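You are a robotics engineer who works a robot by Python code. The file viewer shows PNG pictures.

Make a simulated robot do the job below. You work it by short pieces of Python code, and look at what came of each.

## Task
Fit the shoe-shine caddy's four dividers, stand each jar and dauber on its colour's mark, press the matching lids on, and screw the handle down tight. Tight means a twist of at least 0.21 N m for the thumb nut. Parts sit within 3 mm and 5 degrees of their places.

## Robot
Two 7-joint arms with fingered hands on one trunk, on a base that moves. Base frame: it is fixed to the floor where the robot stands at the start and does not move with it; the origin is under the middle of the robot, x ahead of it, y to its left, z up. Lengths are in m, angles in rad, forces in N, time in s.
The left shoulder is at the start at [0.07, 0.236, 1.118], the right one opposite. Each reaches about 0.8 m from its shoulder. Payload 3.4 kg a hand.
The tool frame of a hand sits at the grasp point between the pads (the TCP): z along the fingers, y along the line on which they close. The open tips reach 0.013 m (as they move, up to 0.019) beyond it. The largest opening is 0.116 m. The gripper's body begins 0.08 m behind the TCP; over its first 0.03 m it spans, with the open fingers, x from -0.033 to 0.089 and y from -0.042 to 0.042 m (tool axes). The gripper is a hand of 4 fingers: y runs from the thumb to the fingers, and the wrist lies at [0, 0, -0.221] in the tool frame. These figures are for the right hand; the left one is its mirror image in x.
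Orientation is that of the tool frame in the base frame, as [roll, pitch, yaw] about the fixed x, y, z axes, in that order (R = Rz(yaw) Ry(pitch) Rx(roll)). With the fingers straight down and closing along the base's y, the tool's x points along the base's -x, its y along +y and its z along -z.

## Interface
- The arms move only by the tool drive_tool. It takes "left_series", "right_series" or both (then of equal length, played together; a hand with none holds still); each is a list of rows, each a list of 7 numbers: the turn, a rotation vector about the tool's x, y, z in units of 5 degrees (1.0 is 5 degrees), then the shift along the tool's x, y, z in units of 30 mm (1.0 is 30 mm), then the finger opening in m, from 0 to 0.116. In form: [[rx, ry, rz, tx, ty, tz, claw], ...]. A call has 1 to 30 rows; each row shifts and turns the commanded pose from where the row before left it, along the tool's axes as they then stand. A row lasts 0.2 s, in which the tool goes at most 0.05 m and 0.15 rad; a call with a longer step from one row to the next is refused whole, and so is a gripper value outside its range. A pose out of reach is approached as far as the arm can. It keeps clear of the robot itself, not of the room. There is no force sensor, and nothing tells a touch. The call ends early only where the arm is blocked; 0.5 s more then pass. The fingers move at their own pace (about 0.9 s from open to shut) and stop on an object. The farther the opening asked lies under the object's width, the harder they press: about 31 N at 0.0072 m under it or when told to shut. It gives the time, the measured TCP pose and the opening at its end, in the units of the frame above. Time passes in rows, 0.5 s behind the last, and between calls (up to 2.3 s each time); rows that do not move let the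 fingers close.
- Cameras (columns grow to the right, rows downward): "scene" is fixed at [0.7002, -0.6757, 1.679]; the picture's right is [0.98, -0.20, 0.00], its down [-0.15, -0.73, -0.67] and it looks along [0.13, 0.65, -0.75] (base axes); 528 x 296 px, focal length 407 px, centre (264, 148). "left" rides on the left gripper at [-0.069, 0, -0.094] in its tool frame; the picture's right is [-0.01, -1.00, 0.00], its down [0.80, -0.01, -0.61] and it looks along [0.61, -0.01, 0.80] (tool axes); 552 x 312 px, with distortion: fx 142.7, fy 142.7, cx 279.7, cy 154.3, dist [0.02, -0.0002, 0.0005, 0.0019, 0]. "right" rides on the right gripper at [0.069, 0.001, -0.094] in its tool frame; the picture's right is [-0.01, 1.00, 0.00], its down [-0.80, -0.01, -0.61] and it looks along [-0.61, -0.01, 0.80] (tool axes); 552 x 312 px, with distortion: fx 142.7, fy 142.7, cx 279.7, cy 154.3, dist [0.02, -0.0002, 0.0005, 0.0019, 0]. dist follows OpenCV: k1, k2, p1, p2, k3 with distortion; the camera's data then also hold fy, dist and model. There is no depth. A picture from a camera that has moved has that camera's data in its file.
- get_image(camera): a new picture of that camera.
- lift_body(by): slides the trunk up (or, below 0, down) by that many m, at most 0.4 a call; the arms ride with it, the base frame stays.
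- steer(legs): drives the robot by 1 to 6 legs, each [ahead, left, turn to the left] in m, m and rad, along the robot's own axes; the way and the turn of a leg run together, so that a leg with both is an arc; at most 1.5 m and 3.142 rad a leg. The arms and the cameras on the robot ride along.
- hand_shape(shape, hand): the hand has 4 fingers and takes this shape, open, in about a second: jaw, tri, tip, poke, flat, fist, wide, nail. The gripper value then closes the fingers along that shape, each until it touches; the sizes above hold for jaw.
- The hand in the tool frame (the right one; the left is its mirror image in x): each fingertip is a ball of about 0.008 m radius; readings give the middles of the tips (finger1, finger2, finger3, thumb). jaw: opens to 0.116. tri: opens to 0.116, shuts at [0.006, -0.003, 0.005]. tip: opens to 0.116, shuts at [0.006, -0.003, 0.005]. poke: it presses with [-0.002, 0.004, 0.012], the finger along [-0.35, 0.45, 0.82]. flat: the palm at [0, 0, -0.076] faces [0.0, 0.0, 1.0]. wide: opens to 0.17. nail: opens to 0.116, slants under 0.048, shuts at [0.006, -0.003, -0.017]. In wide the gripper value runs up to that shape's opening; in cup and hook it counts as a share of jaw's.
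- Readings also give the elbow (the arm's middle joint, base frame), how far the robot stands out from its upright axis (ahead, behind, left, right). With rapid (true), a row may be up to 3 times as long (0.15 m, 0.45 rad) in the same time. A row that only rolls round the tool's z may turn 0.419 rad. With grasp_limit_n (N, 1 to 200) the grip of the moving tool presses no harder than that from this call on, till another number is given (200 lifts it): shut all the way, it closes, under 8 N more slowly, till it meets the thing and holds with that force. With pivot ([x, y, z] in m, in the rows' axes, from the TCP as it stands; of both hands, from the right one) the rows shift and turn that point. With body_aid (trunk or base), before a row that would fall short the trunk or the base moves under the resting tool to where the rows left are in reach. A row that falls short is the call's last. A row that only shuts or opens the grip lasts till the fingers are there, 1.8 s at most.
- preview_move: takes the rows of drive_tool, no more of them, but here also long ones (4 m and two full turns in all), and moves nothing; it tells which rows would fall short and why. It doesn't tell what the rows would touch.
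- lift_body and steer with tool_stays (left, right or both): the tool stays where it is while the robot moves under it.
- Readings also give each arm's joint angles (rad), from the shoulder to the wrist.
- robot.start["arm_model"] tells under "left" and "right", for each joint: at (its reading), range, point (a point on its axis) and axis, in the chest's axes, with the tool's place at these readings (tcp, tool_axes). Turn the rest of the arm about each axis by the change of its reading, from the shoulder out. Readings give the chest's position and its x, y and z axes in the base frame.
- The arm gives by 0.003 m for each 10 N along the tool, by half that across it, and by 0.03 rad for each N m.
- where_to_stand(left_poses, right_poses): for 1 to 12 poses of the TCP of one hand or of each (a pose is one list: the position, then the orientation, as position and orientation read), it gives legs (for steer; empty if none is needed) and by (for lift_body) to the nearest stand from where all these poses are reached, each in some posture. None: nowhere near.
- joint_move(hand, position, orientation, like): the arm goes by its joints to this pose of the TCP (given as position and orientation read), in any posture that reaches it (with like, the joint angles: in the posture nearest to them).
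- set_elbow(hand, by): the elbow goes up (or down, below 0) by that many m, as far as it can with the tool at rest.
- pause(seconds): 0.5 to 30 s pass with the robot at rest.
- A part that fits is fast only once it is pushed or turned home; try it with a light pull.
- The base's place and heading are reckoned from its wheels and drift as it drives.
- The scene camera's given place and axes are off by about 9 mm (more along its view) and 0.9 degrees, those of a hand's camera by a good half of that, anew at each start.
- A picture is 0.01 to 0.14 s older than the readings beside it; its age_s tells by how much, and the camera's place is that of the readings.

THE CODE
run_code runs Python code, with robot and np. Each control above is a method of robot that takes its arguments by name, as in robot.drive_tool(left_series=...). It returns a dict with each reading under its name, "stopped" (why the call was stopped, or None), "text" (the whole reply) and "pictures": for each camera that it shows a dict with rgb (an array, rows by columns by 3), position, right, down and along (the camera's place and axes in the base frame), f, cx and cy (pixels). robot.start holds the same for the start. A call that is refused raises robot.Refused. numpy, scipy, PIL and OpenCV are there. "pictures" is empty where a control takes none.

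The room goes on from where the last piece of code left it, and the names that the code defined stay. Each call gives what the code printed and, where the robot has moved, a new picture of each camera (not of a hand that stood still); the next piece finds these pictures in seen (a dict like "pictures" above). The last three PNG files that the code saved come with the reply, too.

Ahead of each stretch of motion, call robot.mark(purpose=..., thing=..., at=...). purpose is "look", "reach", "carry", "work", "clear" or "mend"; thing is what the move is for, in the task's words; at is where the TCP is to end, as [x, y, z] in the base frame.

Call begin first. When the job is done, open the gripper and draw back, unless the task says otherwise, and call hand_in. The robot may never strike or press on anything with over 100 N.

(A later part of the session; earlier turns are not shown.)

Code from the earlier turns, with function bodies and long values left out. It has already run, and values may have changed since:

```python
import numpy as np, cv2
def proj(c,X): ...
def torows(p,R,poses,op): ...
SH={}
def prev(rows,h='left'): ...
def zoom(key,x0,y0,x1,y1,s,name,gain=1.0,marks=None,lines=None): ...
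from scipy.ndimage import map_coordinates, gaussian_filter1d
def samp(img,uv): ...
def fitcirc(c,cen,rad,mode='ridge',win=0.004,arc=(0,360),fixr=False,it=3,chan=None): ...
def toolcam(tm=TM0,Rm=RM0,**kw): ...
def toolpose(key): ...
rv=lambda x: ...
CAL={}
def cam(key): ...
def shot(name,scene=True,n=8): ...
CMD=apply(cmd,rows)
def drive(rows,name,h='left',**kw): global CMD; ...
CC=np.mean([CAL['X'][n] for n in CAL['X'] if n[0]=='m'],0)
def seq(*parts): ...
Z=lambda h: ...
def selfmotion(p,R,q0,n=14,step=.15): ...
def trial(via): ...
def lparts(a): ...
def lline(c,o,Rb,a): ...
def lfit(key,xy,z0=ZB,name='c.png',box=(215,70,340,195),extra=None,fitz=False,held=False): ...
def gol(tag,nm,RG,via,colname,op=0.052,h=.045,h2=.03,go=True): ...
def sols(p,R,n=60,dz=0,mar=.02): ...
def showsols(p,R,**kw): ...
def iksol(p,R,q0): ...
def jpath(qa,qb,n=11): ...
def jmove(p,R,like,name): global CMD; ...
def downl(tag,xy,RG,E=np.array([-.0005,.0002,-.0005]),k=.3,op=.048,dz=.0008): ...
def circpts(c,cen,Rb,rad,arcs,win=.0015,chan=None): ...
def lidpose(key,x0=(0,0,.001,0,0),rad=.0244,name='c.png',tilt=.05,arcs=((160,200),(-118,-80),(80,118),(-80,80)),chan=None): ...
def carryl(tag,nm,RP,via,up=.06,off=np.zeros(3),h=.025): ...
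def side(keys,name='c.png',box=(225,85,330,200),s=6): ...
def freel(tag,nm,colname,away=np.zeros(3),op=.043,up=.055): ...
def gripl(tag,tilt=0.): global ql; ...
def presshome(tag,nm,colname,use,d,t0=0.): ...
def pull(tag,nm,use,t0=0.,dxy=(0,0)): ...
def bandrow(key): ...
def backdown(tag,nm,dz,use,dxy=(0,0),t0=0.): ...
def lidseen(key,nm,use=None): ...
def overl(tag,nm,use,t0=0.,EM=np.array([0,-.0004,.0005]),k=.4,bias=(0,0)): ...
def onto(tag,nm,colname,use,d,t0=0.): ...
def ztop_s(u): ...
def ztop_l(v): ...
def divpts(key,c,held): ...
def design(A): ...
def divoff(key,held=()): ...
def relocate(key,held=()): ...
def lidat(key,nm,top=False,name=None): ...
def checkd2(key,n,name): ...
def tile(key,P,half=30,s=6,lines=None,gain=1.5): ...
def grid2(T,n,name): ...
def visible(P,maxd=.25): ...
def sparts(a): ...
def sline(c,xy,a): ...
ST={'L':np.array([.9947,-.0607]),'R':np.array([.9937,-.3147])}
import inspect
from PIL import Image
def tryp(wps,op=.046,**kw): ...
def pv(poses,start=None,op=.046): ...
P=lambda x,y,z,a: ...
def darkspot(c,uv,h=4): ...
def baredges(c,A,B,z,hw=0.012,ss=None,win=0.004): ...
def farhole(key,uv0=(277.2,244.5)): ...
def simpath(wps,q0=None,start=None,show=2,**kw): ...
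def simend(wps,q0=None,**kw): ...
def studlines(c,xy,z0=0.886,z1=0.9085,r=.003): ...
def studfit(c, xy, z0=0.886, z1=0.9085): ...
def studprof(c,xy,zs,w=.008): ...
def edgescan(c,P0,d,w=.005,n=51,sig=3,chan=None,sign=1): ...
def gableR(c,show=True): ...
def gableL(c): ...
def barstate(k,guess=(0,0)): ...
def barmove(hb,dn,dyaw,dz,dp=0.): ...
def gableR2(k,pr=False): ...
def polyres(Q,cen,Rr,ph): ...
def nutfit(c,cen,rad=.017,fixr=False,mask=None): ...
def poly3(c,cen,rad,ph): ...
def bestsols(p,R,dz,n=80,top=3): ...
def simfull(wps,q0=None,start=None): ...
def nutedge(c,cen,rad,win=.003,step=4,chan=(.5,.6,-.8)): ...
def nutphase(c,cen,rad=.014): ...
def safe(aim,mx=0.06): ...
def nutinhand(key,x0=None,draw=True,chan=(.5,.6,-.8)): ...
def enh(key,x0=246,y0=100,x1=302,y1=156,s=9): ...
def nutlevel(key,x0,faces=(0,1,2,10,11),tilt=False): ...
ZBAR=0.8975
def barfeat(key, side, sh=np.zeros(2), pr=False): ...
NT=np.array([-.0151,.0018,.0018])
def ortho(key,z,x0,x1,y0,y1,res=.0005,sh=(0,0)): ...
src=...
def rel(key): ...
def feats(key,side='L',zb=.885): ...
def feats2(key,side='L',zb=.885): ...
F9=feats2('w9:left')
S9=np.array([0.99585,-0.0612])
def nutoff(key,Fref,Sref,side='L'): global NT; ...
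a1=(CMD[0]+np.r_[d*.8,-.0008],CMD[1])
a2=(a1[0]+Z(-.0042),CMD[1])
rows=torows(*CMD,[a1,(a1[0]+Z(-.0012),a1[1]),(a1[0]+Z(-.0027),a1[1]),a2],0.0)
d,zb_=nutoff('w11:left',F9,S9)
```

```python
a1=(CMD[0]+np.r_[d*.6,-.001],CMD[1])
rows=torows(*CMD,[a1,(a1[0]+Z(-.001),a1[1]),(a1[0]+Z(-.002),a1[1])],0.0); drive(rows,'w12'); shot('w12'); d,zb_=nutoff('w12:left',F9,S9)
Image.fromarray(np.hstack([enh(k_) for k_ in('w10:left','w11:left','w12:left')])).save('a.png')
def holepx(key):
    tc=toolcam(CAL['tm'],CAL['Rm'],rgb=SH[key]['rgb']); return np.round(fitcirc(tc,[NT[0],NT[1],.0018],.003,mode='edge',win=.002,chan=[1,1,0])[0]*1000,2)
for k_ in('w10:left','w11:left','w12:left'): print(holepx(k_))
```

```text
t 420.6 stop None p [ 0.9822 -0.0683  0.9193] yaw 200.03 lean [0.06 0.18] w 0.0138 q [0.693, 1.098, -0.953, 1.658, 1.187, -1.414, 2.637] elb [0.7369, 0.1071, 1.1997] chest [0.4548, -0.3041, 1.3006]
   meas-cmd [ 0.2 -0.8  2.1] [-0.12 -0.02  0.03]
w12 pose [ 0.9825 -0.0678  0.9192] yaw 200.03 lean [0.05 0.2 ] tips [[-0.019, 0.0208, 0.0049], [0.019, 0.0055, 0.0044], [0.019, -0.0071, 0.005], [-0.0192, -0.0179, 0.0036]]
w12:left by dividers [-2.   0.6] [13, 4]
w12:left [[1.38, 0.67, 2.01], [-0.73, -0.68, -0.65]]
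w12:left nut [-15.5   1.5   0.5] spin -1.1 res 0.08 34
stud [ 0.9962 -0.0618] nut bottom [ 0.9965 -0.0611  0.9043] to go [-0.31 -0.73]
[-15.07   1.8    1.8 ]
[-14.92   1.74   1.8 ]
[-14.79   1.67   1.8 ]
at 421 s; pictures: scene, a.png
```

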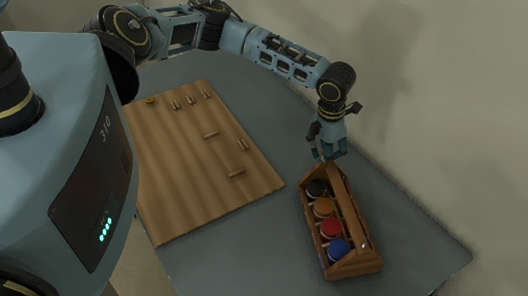

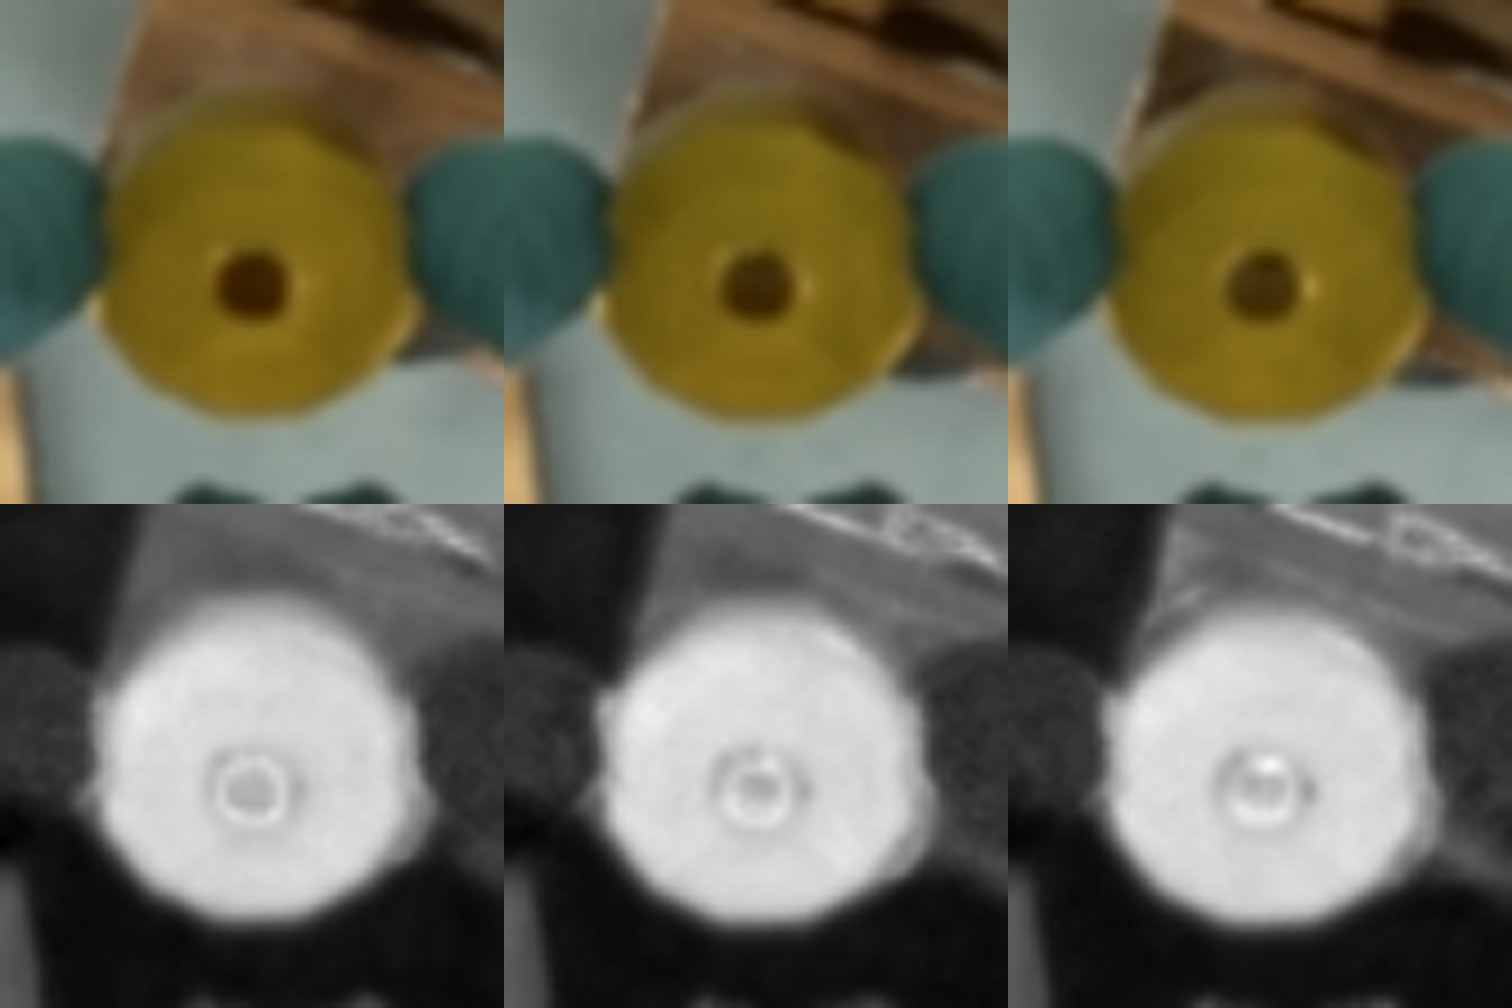

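```python
a1=(CMD[0]+np.r_[d*.5,-.001],CMD[1])
rows=torows(*CMD,[a1,(a1[0]+Z(-.001),a1[1]),(a1[0]+Z(-.002),a1[1])],0.0); drive(rows,'w13'); shot('w13'); d,zb_=nutoff('w13:left',F9,S9)
Image.fromarray(np.hstack([enh(k_) for k_ in('w11:left','w12:left','w13:left')])).save('a.png')
for k_ in('w12:left','w13:left'): print(holepx(k_))
zoom('w13:scene',300,120,360,180,14,'b.png',1.4)
```

```text
t 421.8 stop None p [ 0.9831 -0.0676  0.9158] yaw 200.03 lean [0.16 0.22] w 0.0131 q [0.691, 1.089, -0.956, 1.648, 1.18, -1.407, 2.635] elb [0.7362, 0.1057, 1.1994] chest [0.4548, -0.304, 1.3007]
   meas-cmd [1.3 0.2 1.6] [-0.08 -0.13  0.03]
w13 pose [ 0.9836 -0.0674  0.9156] yaw 200.00 lean [0.15 0.25] tips [[-0.018, 0.0195, 0.0037], [0.019, 0.0055, 0.0044], [0.019, -0.0071, 0.005], [-0.0188, -0.0172, 0.0031]]
w13:left by dividers [-2.5 -0.2] [14, 4]
w13:left [[2.84, 1.03, 2.51], [-0.21, -0.01, 0.17]]
w13:left nut [-13.2   1.7   1.3] spin -1.2 res 0.05 33
stud [ 0.9967 -0.061 ] nut bottom [ 0.9954 -0.0612  0.9   ] to go [1.24 0.16]
[-14.79   1.67   1.8 ]
[-12.88   1.79   1.8 ]
at 422 s; pictures: scene, left, a.png, b.png
```

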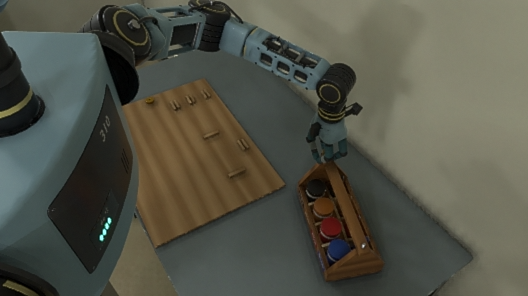

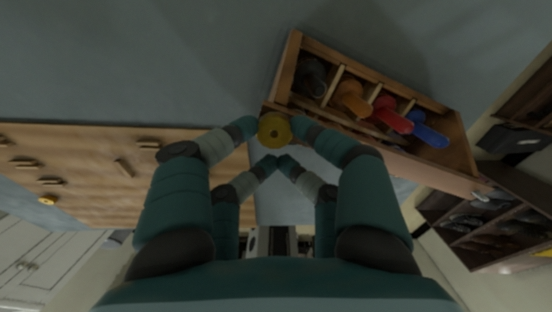

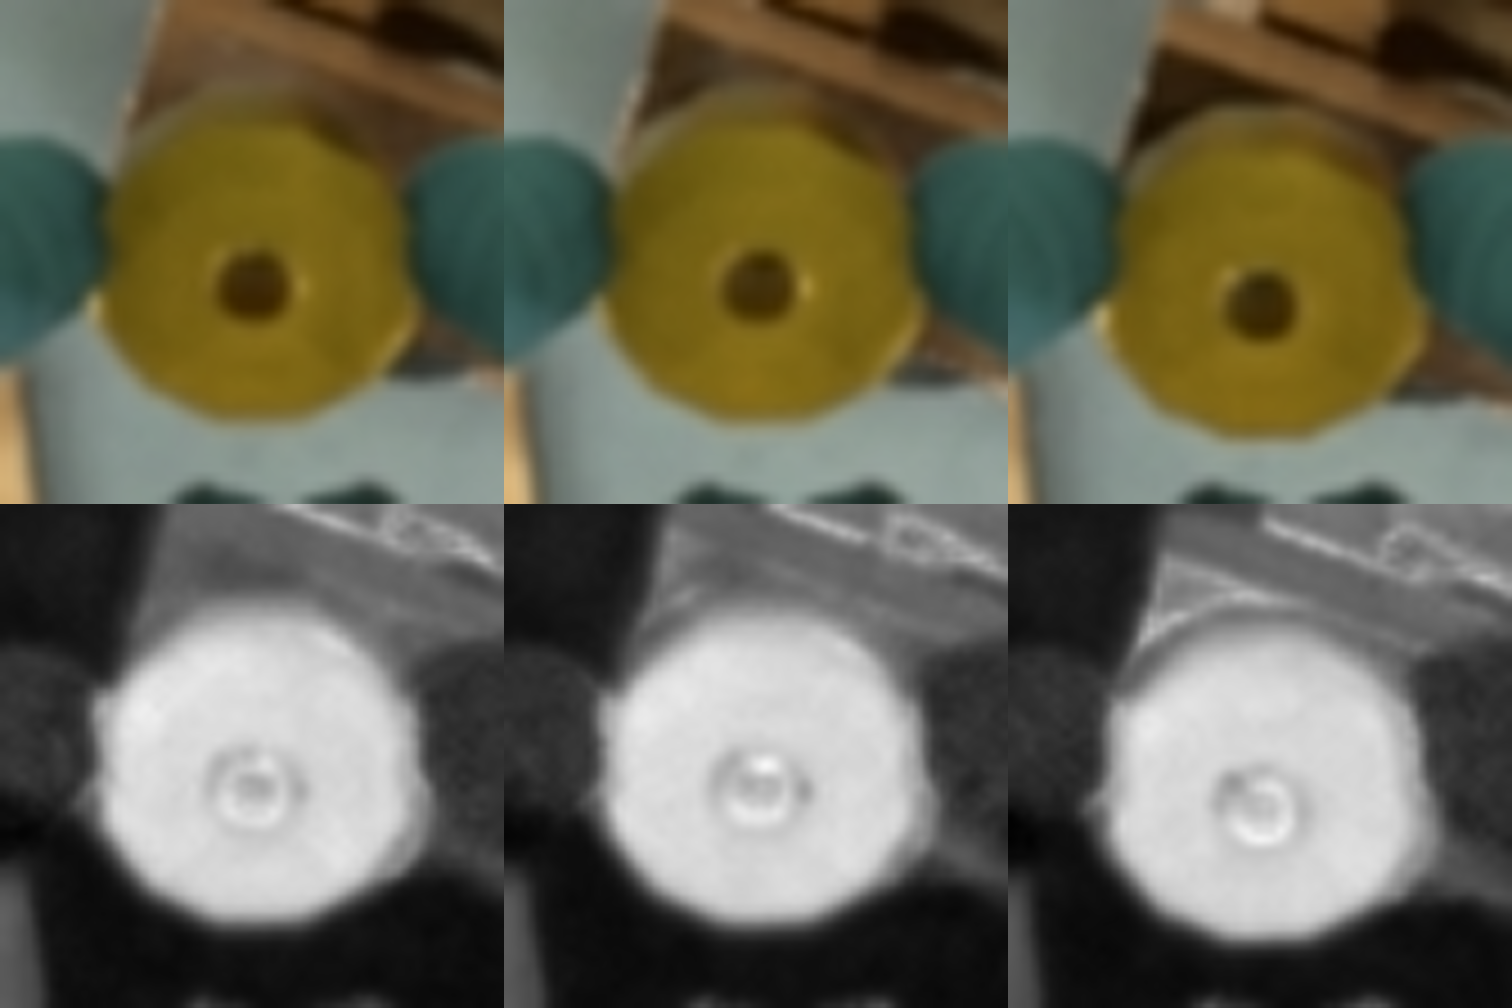

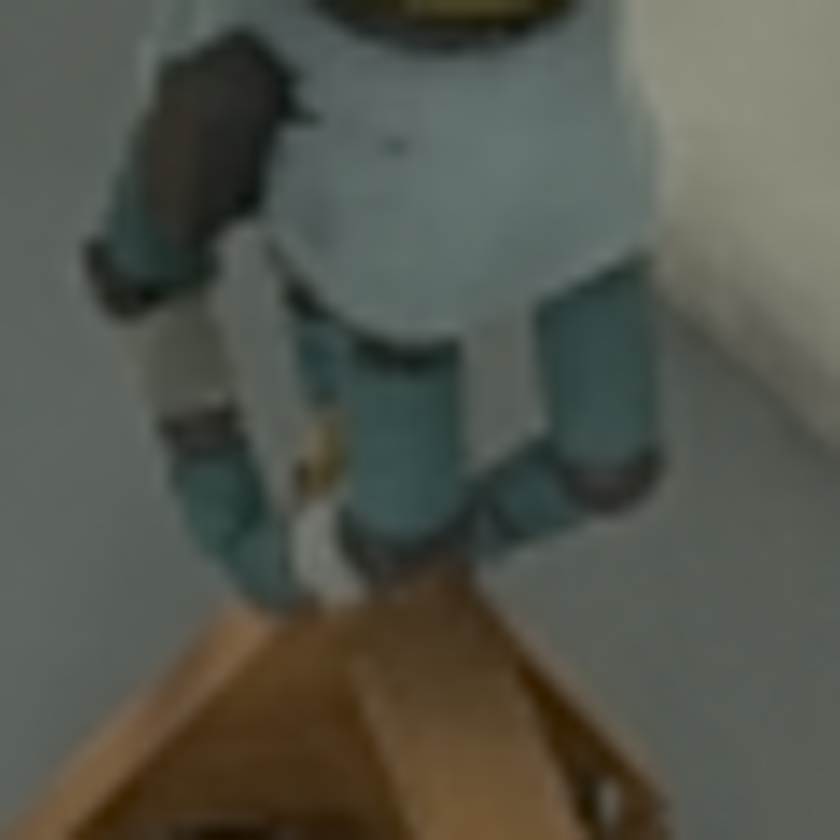

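```python
robot.mark(purpose='reach',thing='thumb nut',at=[0.978,-0.068,0.9135])
R=CMD[1]; a1=(CMD[0]+R@np.array([.0036,0.0005,0])+Z(-.0015),R)
rows=seq(('grip',.043),([a1],.043,dict(v=.003,ease=False))); drive(rows,'x1'); shot('x1'); NT=np.array([-.019,.001,.001]); d,zb_=nutoff('x1:left',F9,S9)
Image.fromarray(np.hstack([enh(k_) for k_ in('w4:left','w13:left','x1:left')])).save('a.png')
zoom('x1:left',217,70,337,160,10,'l.png',1.5)
```

```text
t 423.6 stop None p [ 0.9783 -0.068   0.9145] yaw 200.03 lean [0.16 0.22] w 0.0434 q [0.679, 1.098, -0.956, 1.665, 1.178, -1.4, 2.646] elb [0.7362, 0.1078, 1.1993] chest [0.4547, -0.304, 1.3006]
   meas-cmd [0.  0.6 1.8] [-0.08 -0.13  0.03]
x1 pose [ 0.9788 -0.0678  0.9141] yaw 200.06 lean [0.13 0.23] tips [[-0.0183, 0.0291, 0.0039], [0.0188, 0.0297, 0.0047], [0.0183, -0.0288, 0.0059], [-0.0192, -0.0298, 0.0034]]
x1:left by dividers [-2.  -0.2] [6, 3]
x1:left [[1.37, 0.56, 2.02], [-0.22, 0.33, 0.25]]
x1:left nut [-18.1   0.9  -1.4] spin 0.0 res 0.07 34
stud [ 0.9962 -0.0608] nut bottom [ 0.9956 -0.0608  0.9012] to go [ 0.62 -0.03]
at 424 s; pictures: scene, left, a.png, l.png
```

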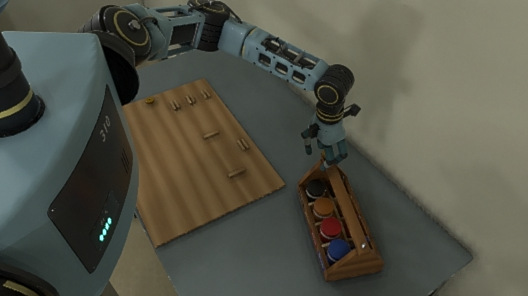

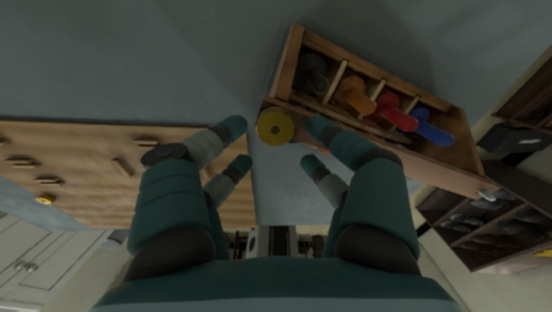

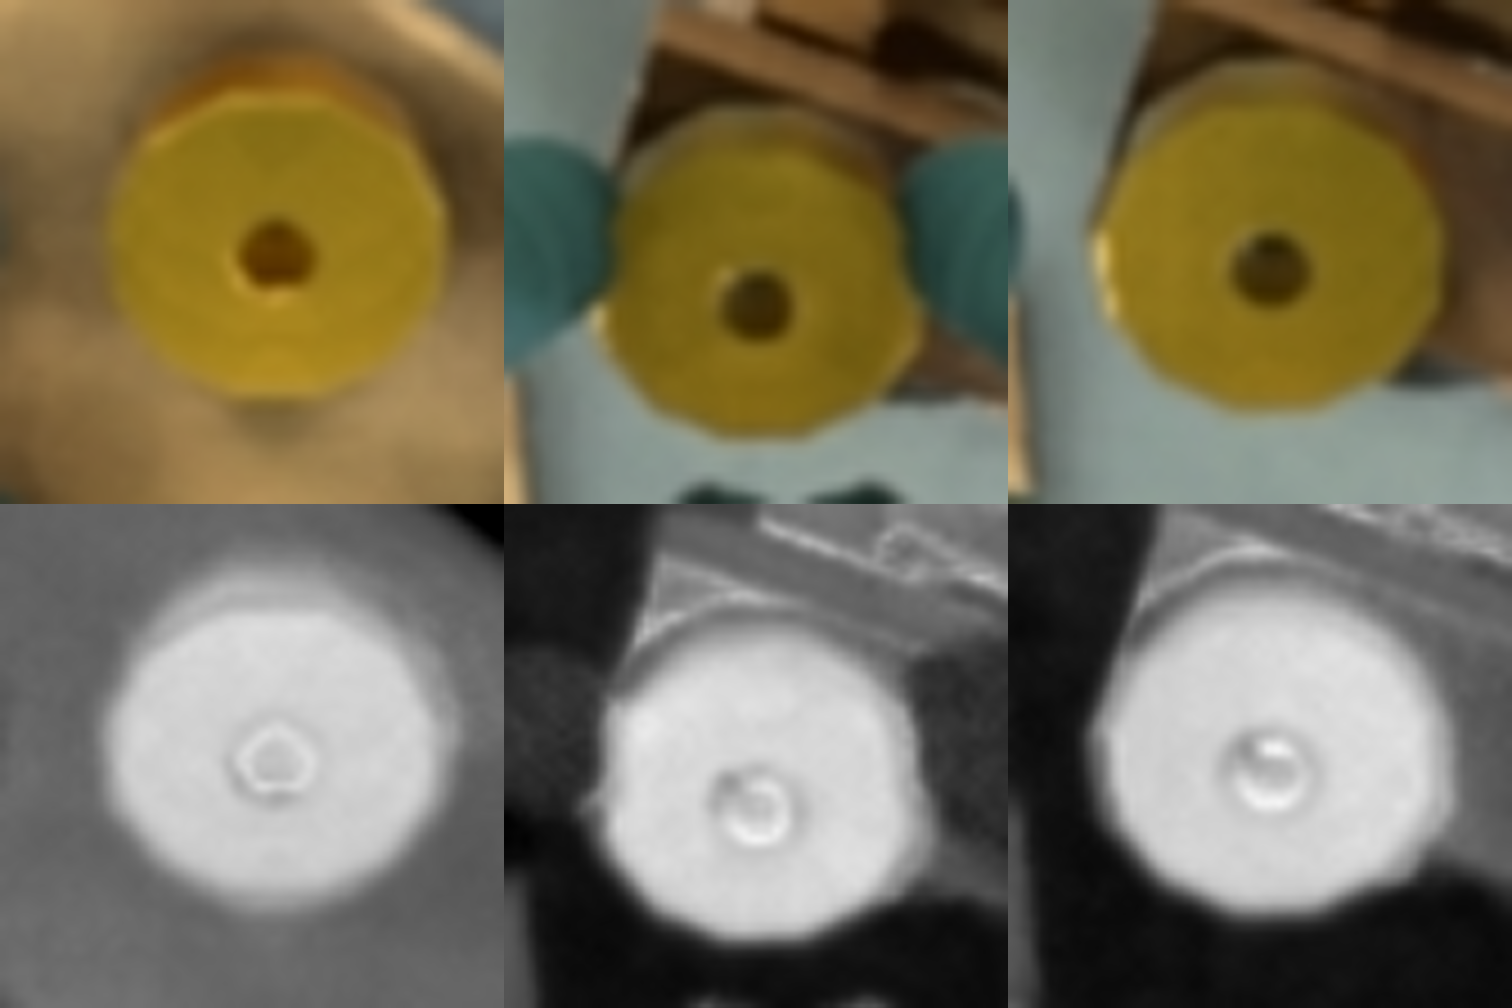

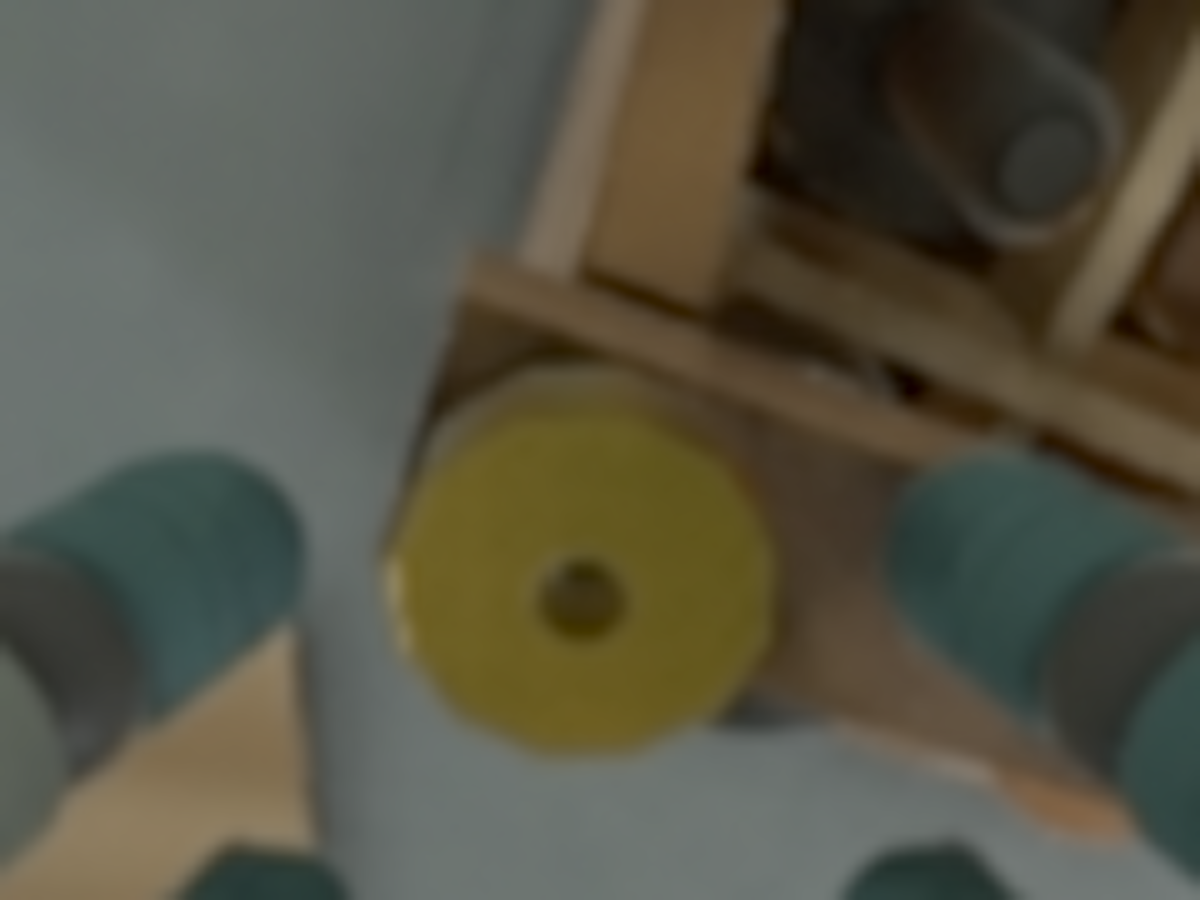

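```python
robot.mark(purpose='work',thing='thumb nut',at=[0.9947,-0.0607,0.912])
PV=CMD[0]+CMD[1]@np.array([-.0187,.0009,0]); print(PV)
def turnrows(deg,dz,op=0.0,w=.14,shift=(0,0),ease=True):
    p,R=CMD; n=abs(np.radians(deg))/w
    wt=np.array([.6]+[1.]*max(0,int(np.ceil(n-1.5)))+[.6,.3]) if ease and n>2 else np.ones(max(1,int(np.ceil(n))))
    s=np.cumsum(wt)/wt.sum(); pv=np.r_[PV[:2],p[2]]
    poses=[(pv+rv([0,0,np.radians(deg)*a])@(p-pv)+np.r_[shift,dz]*a,rv([0,0,np.radians(deg)*a])@R) for a in s]
    PV[:2]+=shift
    return torows(p,R,poses,op)
drive([[0,0,0,0,0,0,0.0]]*2,'x2',grasp_limit_n=12); shot('x2',scene=False); xb=nutlevel('x2:left',NT); print(holepx('x2:left'))
rows=turnrows(-90,-.001); print(len(rows)); r=prev(rows)
if 'every row' in r['text']:
    drive(rows,'x3'); shot('x3'); xb=nutlevel('x3:left',NT); print(holepx('x3:left'))
    Image.fromarray(np.hstack([enh(k_) for k_ in('x1:left','x2:left','x3:left')])).save('a.png')
```

```text
[ 0.9955 -0.0614  0.9127]
t 425.5 stop None p [ 0.9783 -0.0684  0.9146] yaw 200.03 lean [0.06 0.18] w 0.0173 q [0.681, 1.096, -0.956, 1.665, 1.178, -1.401, 2.646] elb [0.7346, 0.1094, 1.1988] chest [0.4549, -0.3042, 1.3006]
   meas-cmd [0.  0.2 1.9] [-0.12 -0.02  0.03]
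x2 pose [ 0.9789 -0.0682  0.9142] yaw 200.04 lean [0.05 0.21] tips [[-0.0188, 0.023, 0.0049], [0.0191, 0.0071, 0.0052], [0.0195, -0.0077, 0.0051], [-0.0187, -0.0207, 0.0043]]
x2:left nut [-18.1   1.2  -1.3] spin -1.2 res 0.06 28
[-16.53   1.28   1.8 ]
13
preview: every row is in reach
left fingertips at the last pose, as now bent (base frame): [[1.017, -0.054, 0.908], [0.989, -0.024, 0.908], [0.976, -0.029, 0.908], [0.975, -0.069, 0.909]]
t 428.8 stop None p [ 0.988  -0.0447  0.9123] yaw 110.12 lean [ 0.05 -0.23] w 0.0146 q [0.752, 1.145, -1.047, 1.606, 1.25, -1.34, 1.005] elb [0.7346, 0.1162, 1.2121] chest [0.4551, -0.3041, 1.3009]
   meas-cmd [-0.3 -0.6  0.6] [-0.19  0.25  0.12]
x3 pose [ 0.989  -0.0439  0.9126] yaw 110.10 lean [ 0.02 -0.23] tips [[-0.0189, 0.0198, 0.0042], [0.0189, 0.0064, 0.0041], [0.0187, -0.0057, 0.0054], [-0.0188, -0.0194, 0.0041]]
x3:left nut [-18.9   0.5  -2.4] spin 9.2 res 0.06 35
[-16.61   0.5    1.8 ]
at 429 s; pictures: scene, left, a.png
```

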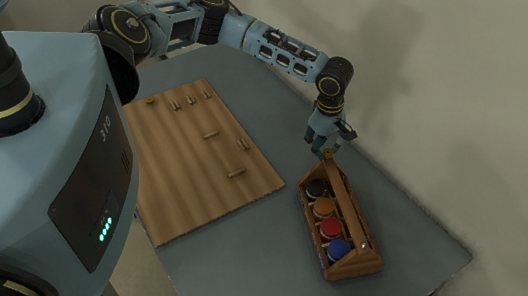

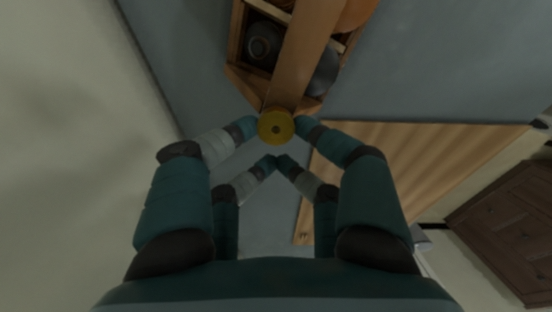

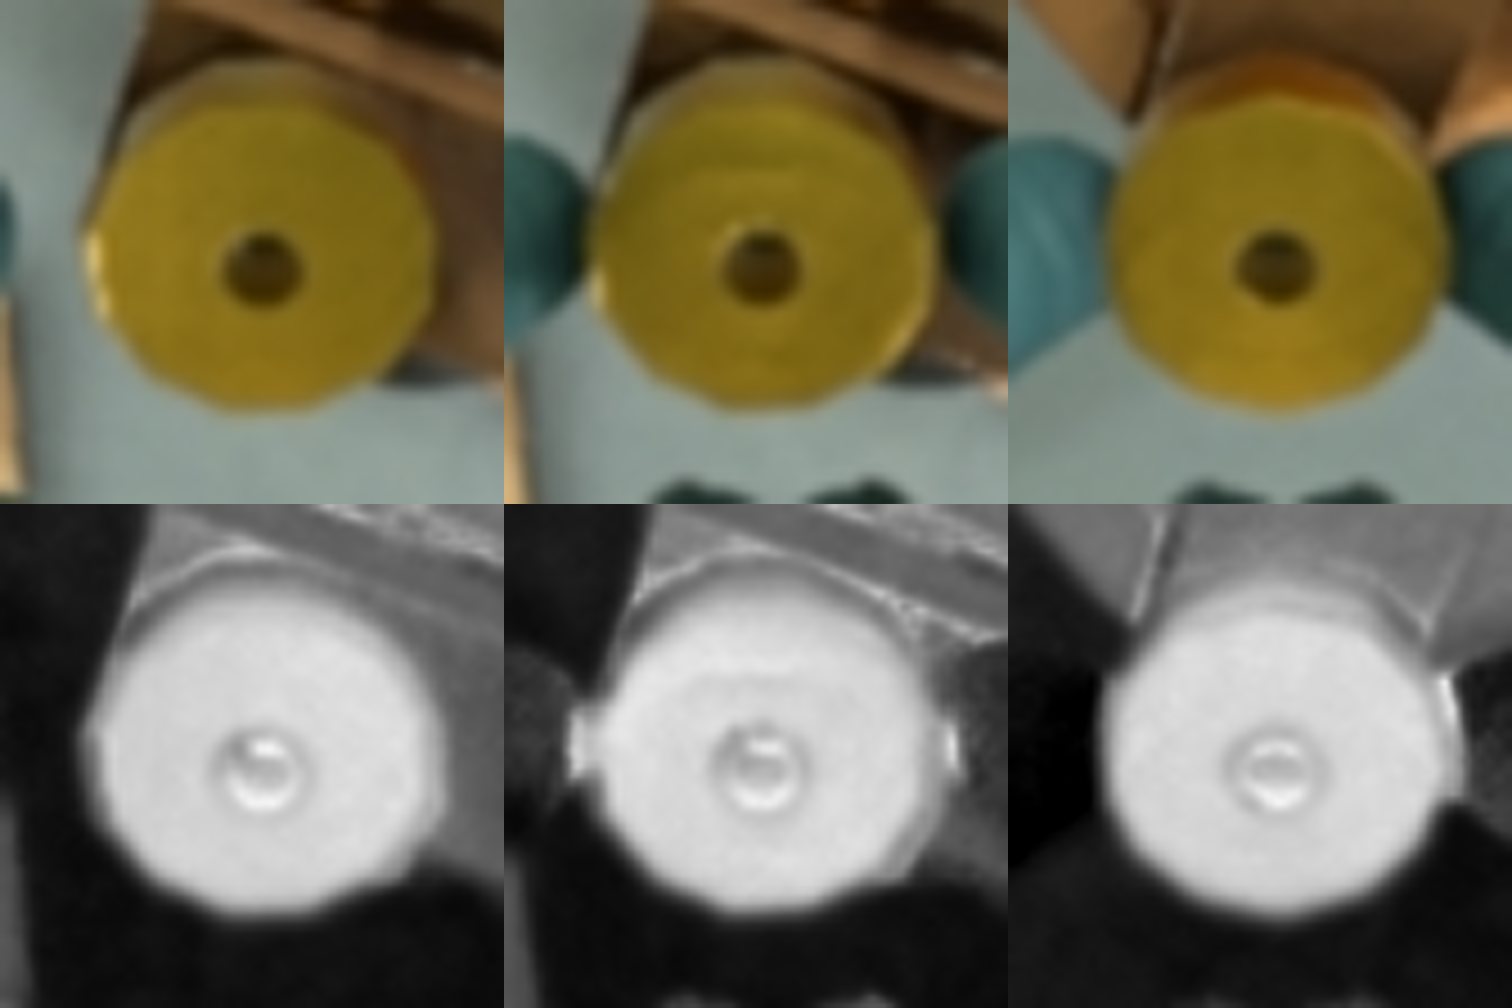

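```python
rows=[[0,0,0,0,0,0,0.0]]+turnrows(-75,-.0004); r=prev(rows)
if 'every row' in r['text']:
    drive(rows,'x4',grasp_limit_n=20); shot('x4'); NT=xb[:3]; xb=nutlevel('x4:left',NT); print(holepx('x4:left'))
    Image.fromarray(np.hstack([enh(k_) for k_ in('x2:left','x3:left','x4:left')])).save('a.png'); zoom('x4:scene',300,120,360,180,14,'b.png',1.4)
```

```text
preview: every row is in reach
left fingertips at the last pose, as now bent (base frame): [[1.007, -0.078, 0.909], [1.03, -0.044, 0.908], [1.023, -0.035, 0.907], [0.984, -0.046, 0.908]]
t 431.6 stop None p [ 1.0103 -0.0507  0.9116] yaw 35.12 lean [-0.16 -0.57] w 0.0146 q [0.867, 1.082, -1.14, 1.491, 1.283, -1.337, -0.344] elb [0.7525, 0.1016, 1.211] chest [0.4554, -0.3056, 1.2998]
   meas-cmd [-0.  -0.8  0.3] [-0.28  0.2   0.12]
x4 pose [ 1.0111 -0.051   0.9118] yaw 35.08 lean [-0.17 -0.6 ] tips [[-0.0196, 0.0181, 0.0043], [0.0188, 0.0045, 0.0038], [0.0189, -0.0048, 0.0037], [-0.0191, -0.019, 0.0025]]
x4:left nut [-19.5   0.2  -3.7] spin 8.3 res 0.05 35
[-16.64   0.3    1.8 ]
at 432 s; pictures: scene, left, a.png, b.png
```

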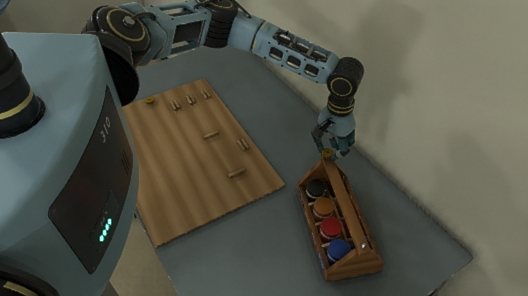

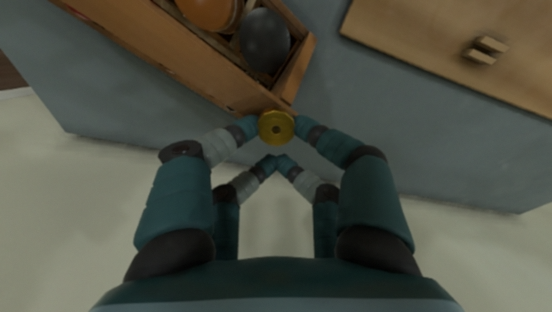

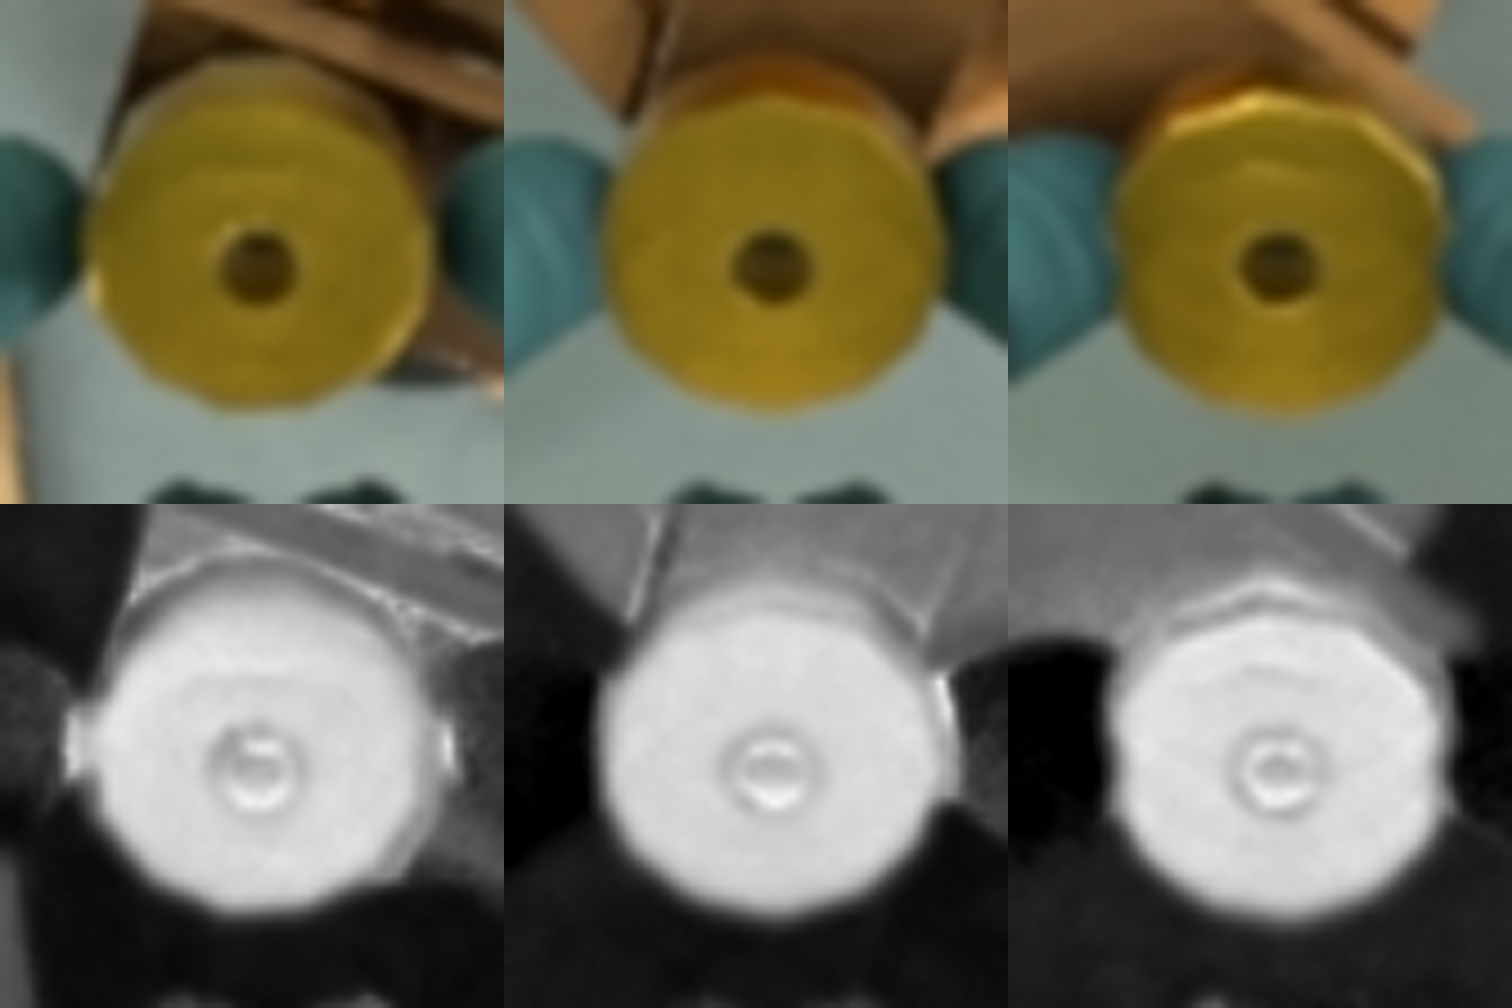

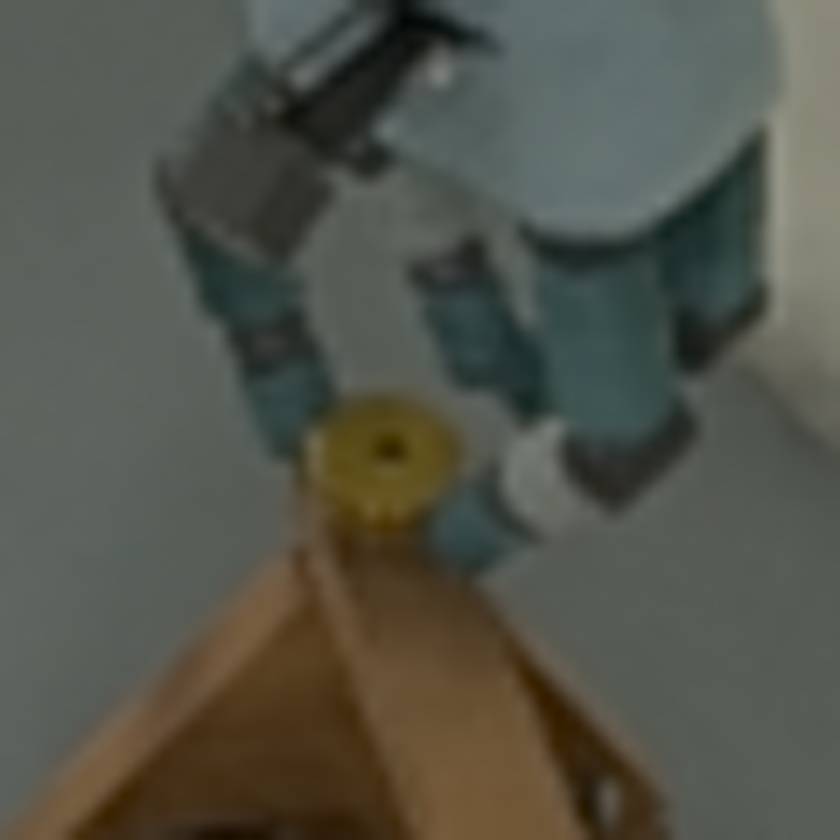

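```python
def caddyshift(key,ref='w0:scene'):
    # shift (px) of the caddy's near end in the scene picture
    g_=lambda k_:np.asarray(SH[k_]['rgb'],np.float32)[236:286,318:392].mean(2)
    a,b=g_(ref),g_(key); W=np.eye(2,3,dtype=np.float32)
    try: _,W=cv2.findTransformECC(a,b,W,cv2.MOTION_TRANSLATION,(3,80,1e-6),None,3)
    except Exception as e: return np.array([99,99.])
    return np.round(W[:,2],2)
for k_ in('w8:scene','w13:scene','x1:scene','x3:scene','x4:scene'): print(k_,caddyshift(k_))
def turn(deg,dz,name,lim,shift=(0,0),w=.14):
    global NT
    rows=turnrows(deg,dz,shift=np.array(shift,float),w=w); r=robot.preview_move(left_series=rows)
    assert 'every row' in r['text'],r['text']
    drive(rows,name,grasp_limit_n=lim); shot(name); x=nutlevel(name+':left',NT); p,R=toolpose(name+':left')
    print('  hole',holepx(name+':left'),'nut top',np.round(p+R@x[:3],4),'caddy px',caddyshift(name+':scene')); return x
x=turn(-65,-.0002,'x5',10)
Image.fromarray(np.hstack([enh(k_) for k_ in('x3:left','x4:left','x5:left')])).save('a.png')
```

```text
w8:scene [-0.01  0.  ]
w13:scene [-0.01  0.01]
x1:scene [-0.01  0.01]
x3:scene [-0.01  0.  ]
x4:scene [ 0.02 -0.  ]
t 434.2 stop None p [ 1.0127 -0.0704  0.9124] yaw 329.86 lean [-0.47 -0.23] w 0.0146 q [0.909, 1.035, -1.182, 1.48, 1.271, -1.354, -1.438] elb [0.763, 0.089, 1.211] chest [0.4549, -0.3053, 1.2998]
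   meas-cmd [ 0.5 -0.5  1.3] [-0.07  0.21 -0.14]
x5 pose [ 1.0124 -0.0696  0.9123] yaw 329.84 lean [-0.48 -0.22] tips [[-0.0198, 0.0183, 0.004], [0.0187, 0.0055, 0.0048], [0.0191, -0.0049, 0.005], [-0.0192, -0.0174, 0.0041]]
x5:left nut [-20.1   0.9  -3.3] spin -9.5 res 0.1 29
  hole [-17.35   1.02   1.8 ] nut top [ 0.9946 -0.0603  0.9158] caddy px [-0.02  0.04]
at 434 s; pictures: scene, left, a.png
```

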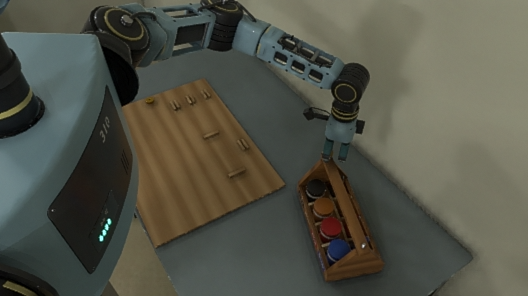

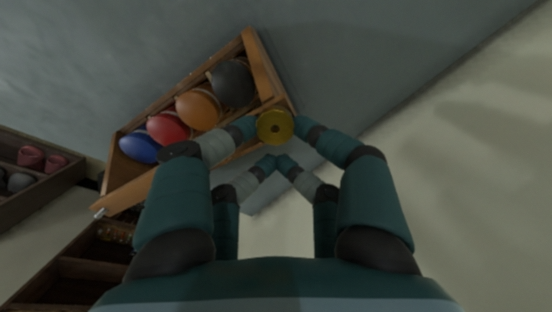

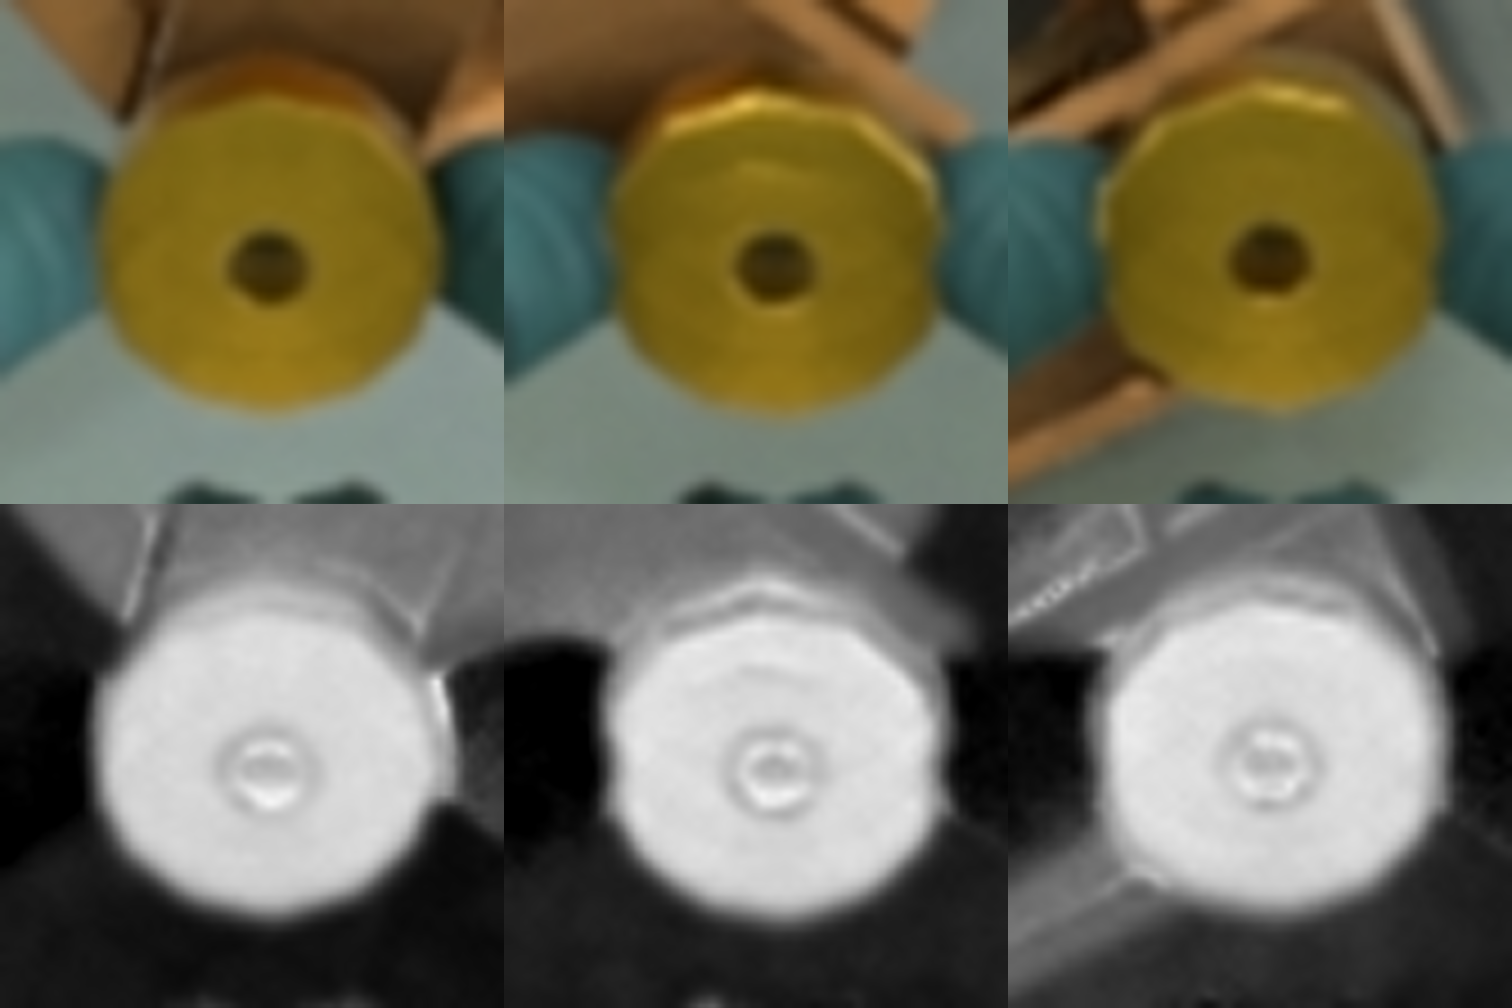

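```python
def nutfull(key,x0):
    # level nut in the tool frame from its whole outline in a colour-ratio picture
    a=np.asarray(SH[key]['rgb'],np.float32); ratio=(a[...,1]-a[...,2])/np.maximum(a[...,0]+a[...,1],8)
    tc=toolcam(CAL['tm'],CAL['Rm'],rgb=np.dstack([ratio*500]*3)); tcr=toolcam(CAL['tm'],CAL['Rm'],rgb=a); x=np.array(x0[:3],float)
    for it in range(3):
        h=fitcirc(tcr,x,.003,mode='edge',win=.002,chan=[1,1,0])[0]; x[:2]=h[:2]
        th=np.radians(np.r_[np.arange(-62,62,2.),np.arange(125,235,2.)]); D=np.stack([np.cos(th),np.sin(th),0*th],1); rr=np.linspace(.0115,.016,46)
        V=samp(tc['rgb'],proj(tc,(x+D[:,None]*rr[None,:,None]).reshape(-1,3))).reshape(len(th),46,3)[...,0]
        g_=-gaussian_filter1d(V,3,axis=1,order=1,mode='nearest'); j=g_[:,1:-1].argmax(1)+1; i=np.arange(len(th)); den=np.minimum(g_[i,j-1]-2*g_[i,j]+g_[i,j+1],-1e-9)
        r_=rr[j]+(.5*(g_[i,j-1]-g_[i,j+1])/den).clip(-1,1)*(rr[1]-rr[0]); far=np.cos(th)>0
        best=None
        for ph in np.radians(np.arange(-15,15,.5)):
            aa=((th-ph+np.pi/12)%(np.pi/6))-np.pi/12; ap=r_*np.cos(aa); A=np.stack([far,~far,np.sin(th)*far,np.sin(th)*~far,np.sin(th)**2*far,np.sin(th)**2*~far],1).astype(float)
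            w=np.ones(len(th))
            for _ in range(4): co=np.linalg.lstsq(A*w[:,None],ap*w,rcond=None)[0]; e=ap-A@co; w=1/np.sqrt(1+(e/.0001)**2)
            cost=np.log1p((e/.0001)**2).sum()
            if best is None or cost<best[0]: best=(cost,ph,co,np.median(ap[far]),np.median(ap[~far]))
    return np.degrees(best[1]),best[3]*1000,best[4]*1000,x
for k_ in('w4:left','w7:left','x1:left','x2:left','x3:left','x4:left','x5:left'):
    s=nutfull(k_,[-.019,.0005,-.002]); print(k_,np.round(s[:3],2),np.round(s[3]*1000,2),'tcp z',round(toolpose(k_)[0][2],4))
x=turn(-75,-.0002,'x6',10); s=nutfull('x6:left',[-.019,.0005,-.002]); print(np.round(s[:3],2),np.round(s[3]*1000,2))
Image.fromarray(np.hstack([enh(k_) for k_ in('x4:left','x5:left','x6:left')])).save('a.png')
```

```text
w4:left [-7.5  12.71 14.53] [-19.74  -0.27  -2.  ] tcp z 0.7823
w7:left [ 4.   12.81 13.7 ] [-18.89   1.53  -2.  ] tcp z 0.8156
x1:left [-3.   12.84 14.53] [-18.43   0.89  -2.  ] tcp z 0.9141
x2:left [-4.5  12.83 14.27] [-18.56   1.2   -2.  ] tcp z 0.9142
x3:left [12.5  12.99 14.66] [-18.64   0.45  -2.  ] tcp z 0.9126
x4:left [10.5  13.31 12.68] [-18.67   0.26  -2.  ] tcp z 0.9118
x5:left [ 9.5  13.41 12.72] [-19.35   0.95  -2.  ] tcp z 0.9123
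t 437.1 stop None p [ 0.9912 -0.0811  0.9117] yaw 255.03 lean [-0.53  0.14] w 0.0139 q [0.948, 1.084, -1.274, 1.592, 1.279, -1.325, -2.655] elb [0.7575, 0.0971, 1.2173] chest [0.4553, -0.3046, 1.3001]
   meas-cmd [-0.4 -1.4  0.8] [-0.06  0.31  0.04]
x6 pose [ 0.9922 -0.0804  0.9118] yaw 255.05 lean [-0.46  0.2 ] tips [[-0.0193, 0.0195, 0.0038], [0.0189, 0.0053, 0.0042], [0.0192, -0.0051, 0.0059], [-0.019, -0.0163, 0.004]]
x6:left nut [-18.    1.3  -0.5] spin -4.8 res 0.1 15
  hole [-16.7    1.34   1.8 ] nut top [ 0.9955 -0.0627  0.9124] caddy px [-0.1   0.09]
[ 5.   15.24 14.52] [-18.73   1.25  -2.  ]
at 437 s; pictures: scene, left, a.png
```

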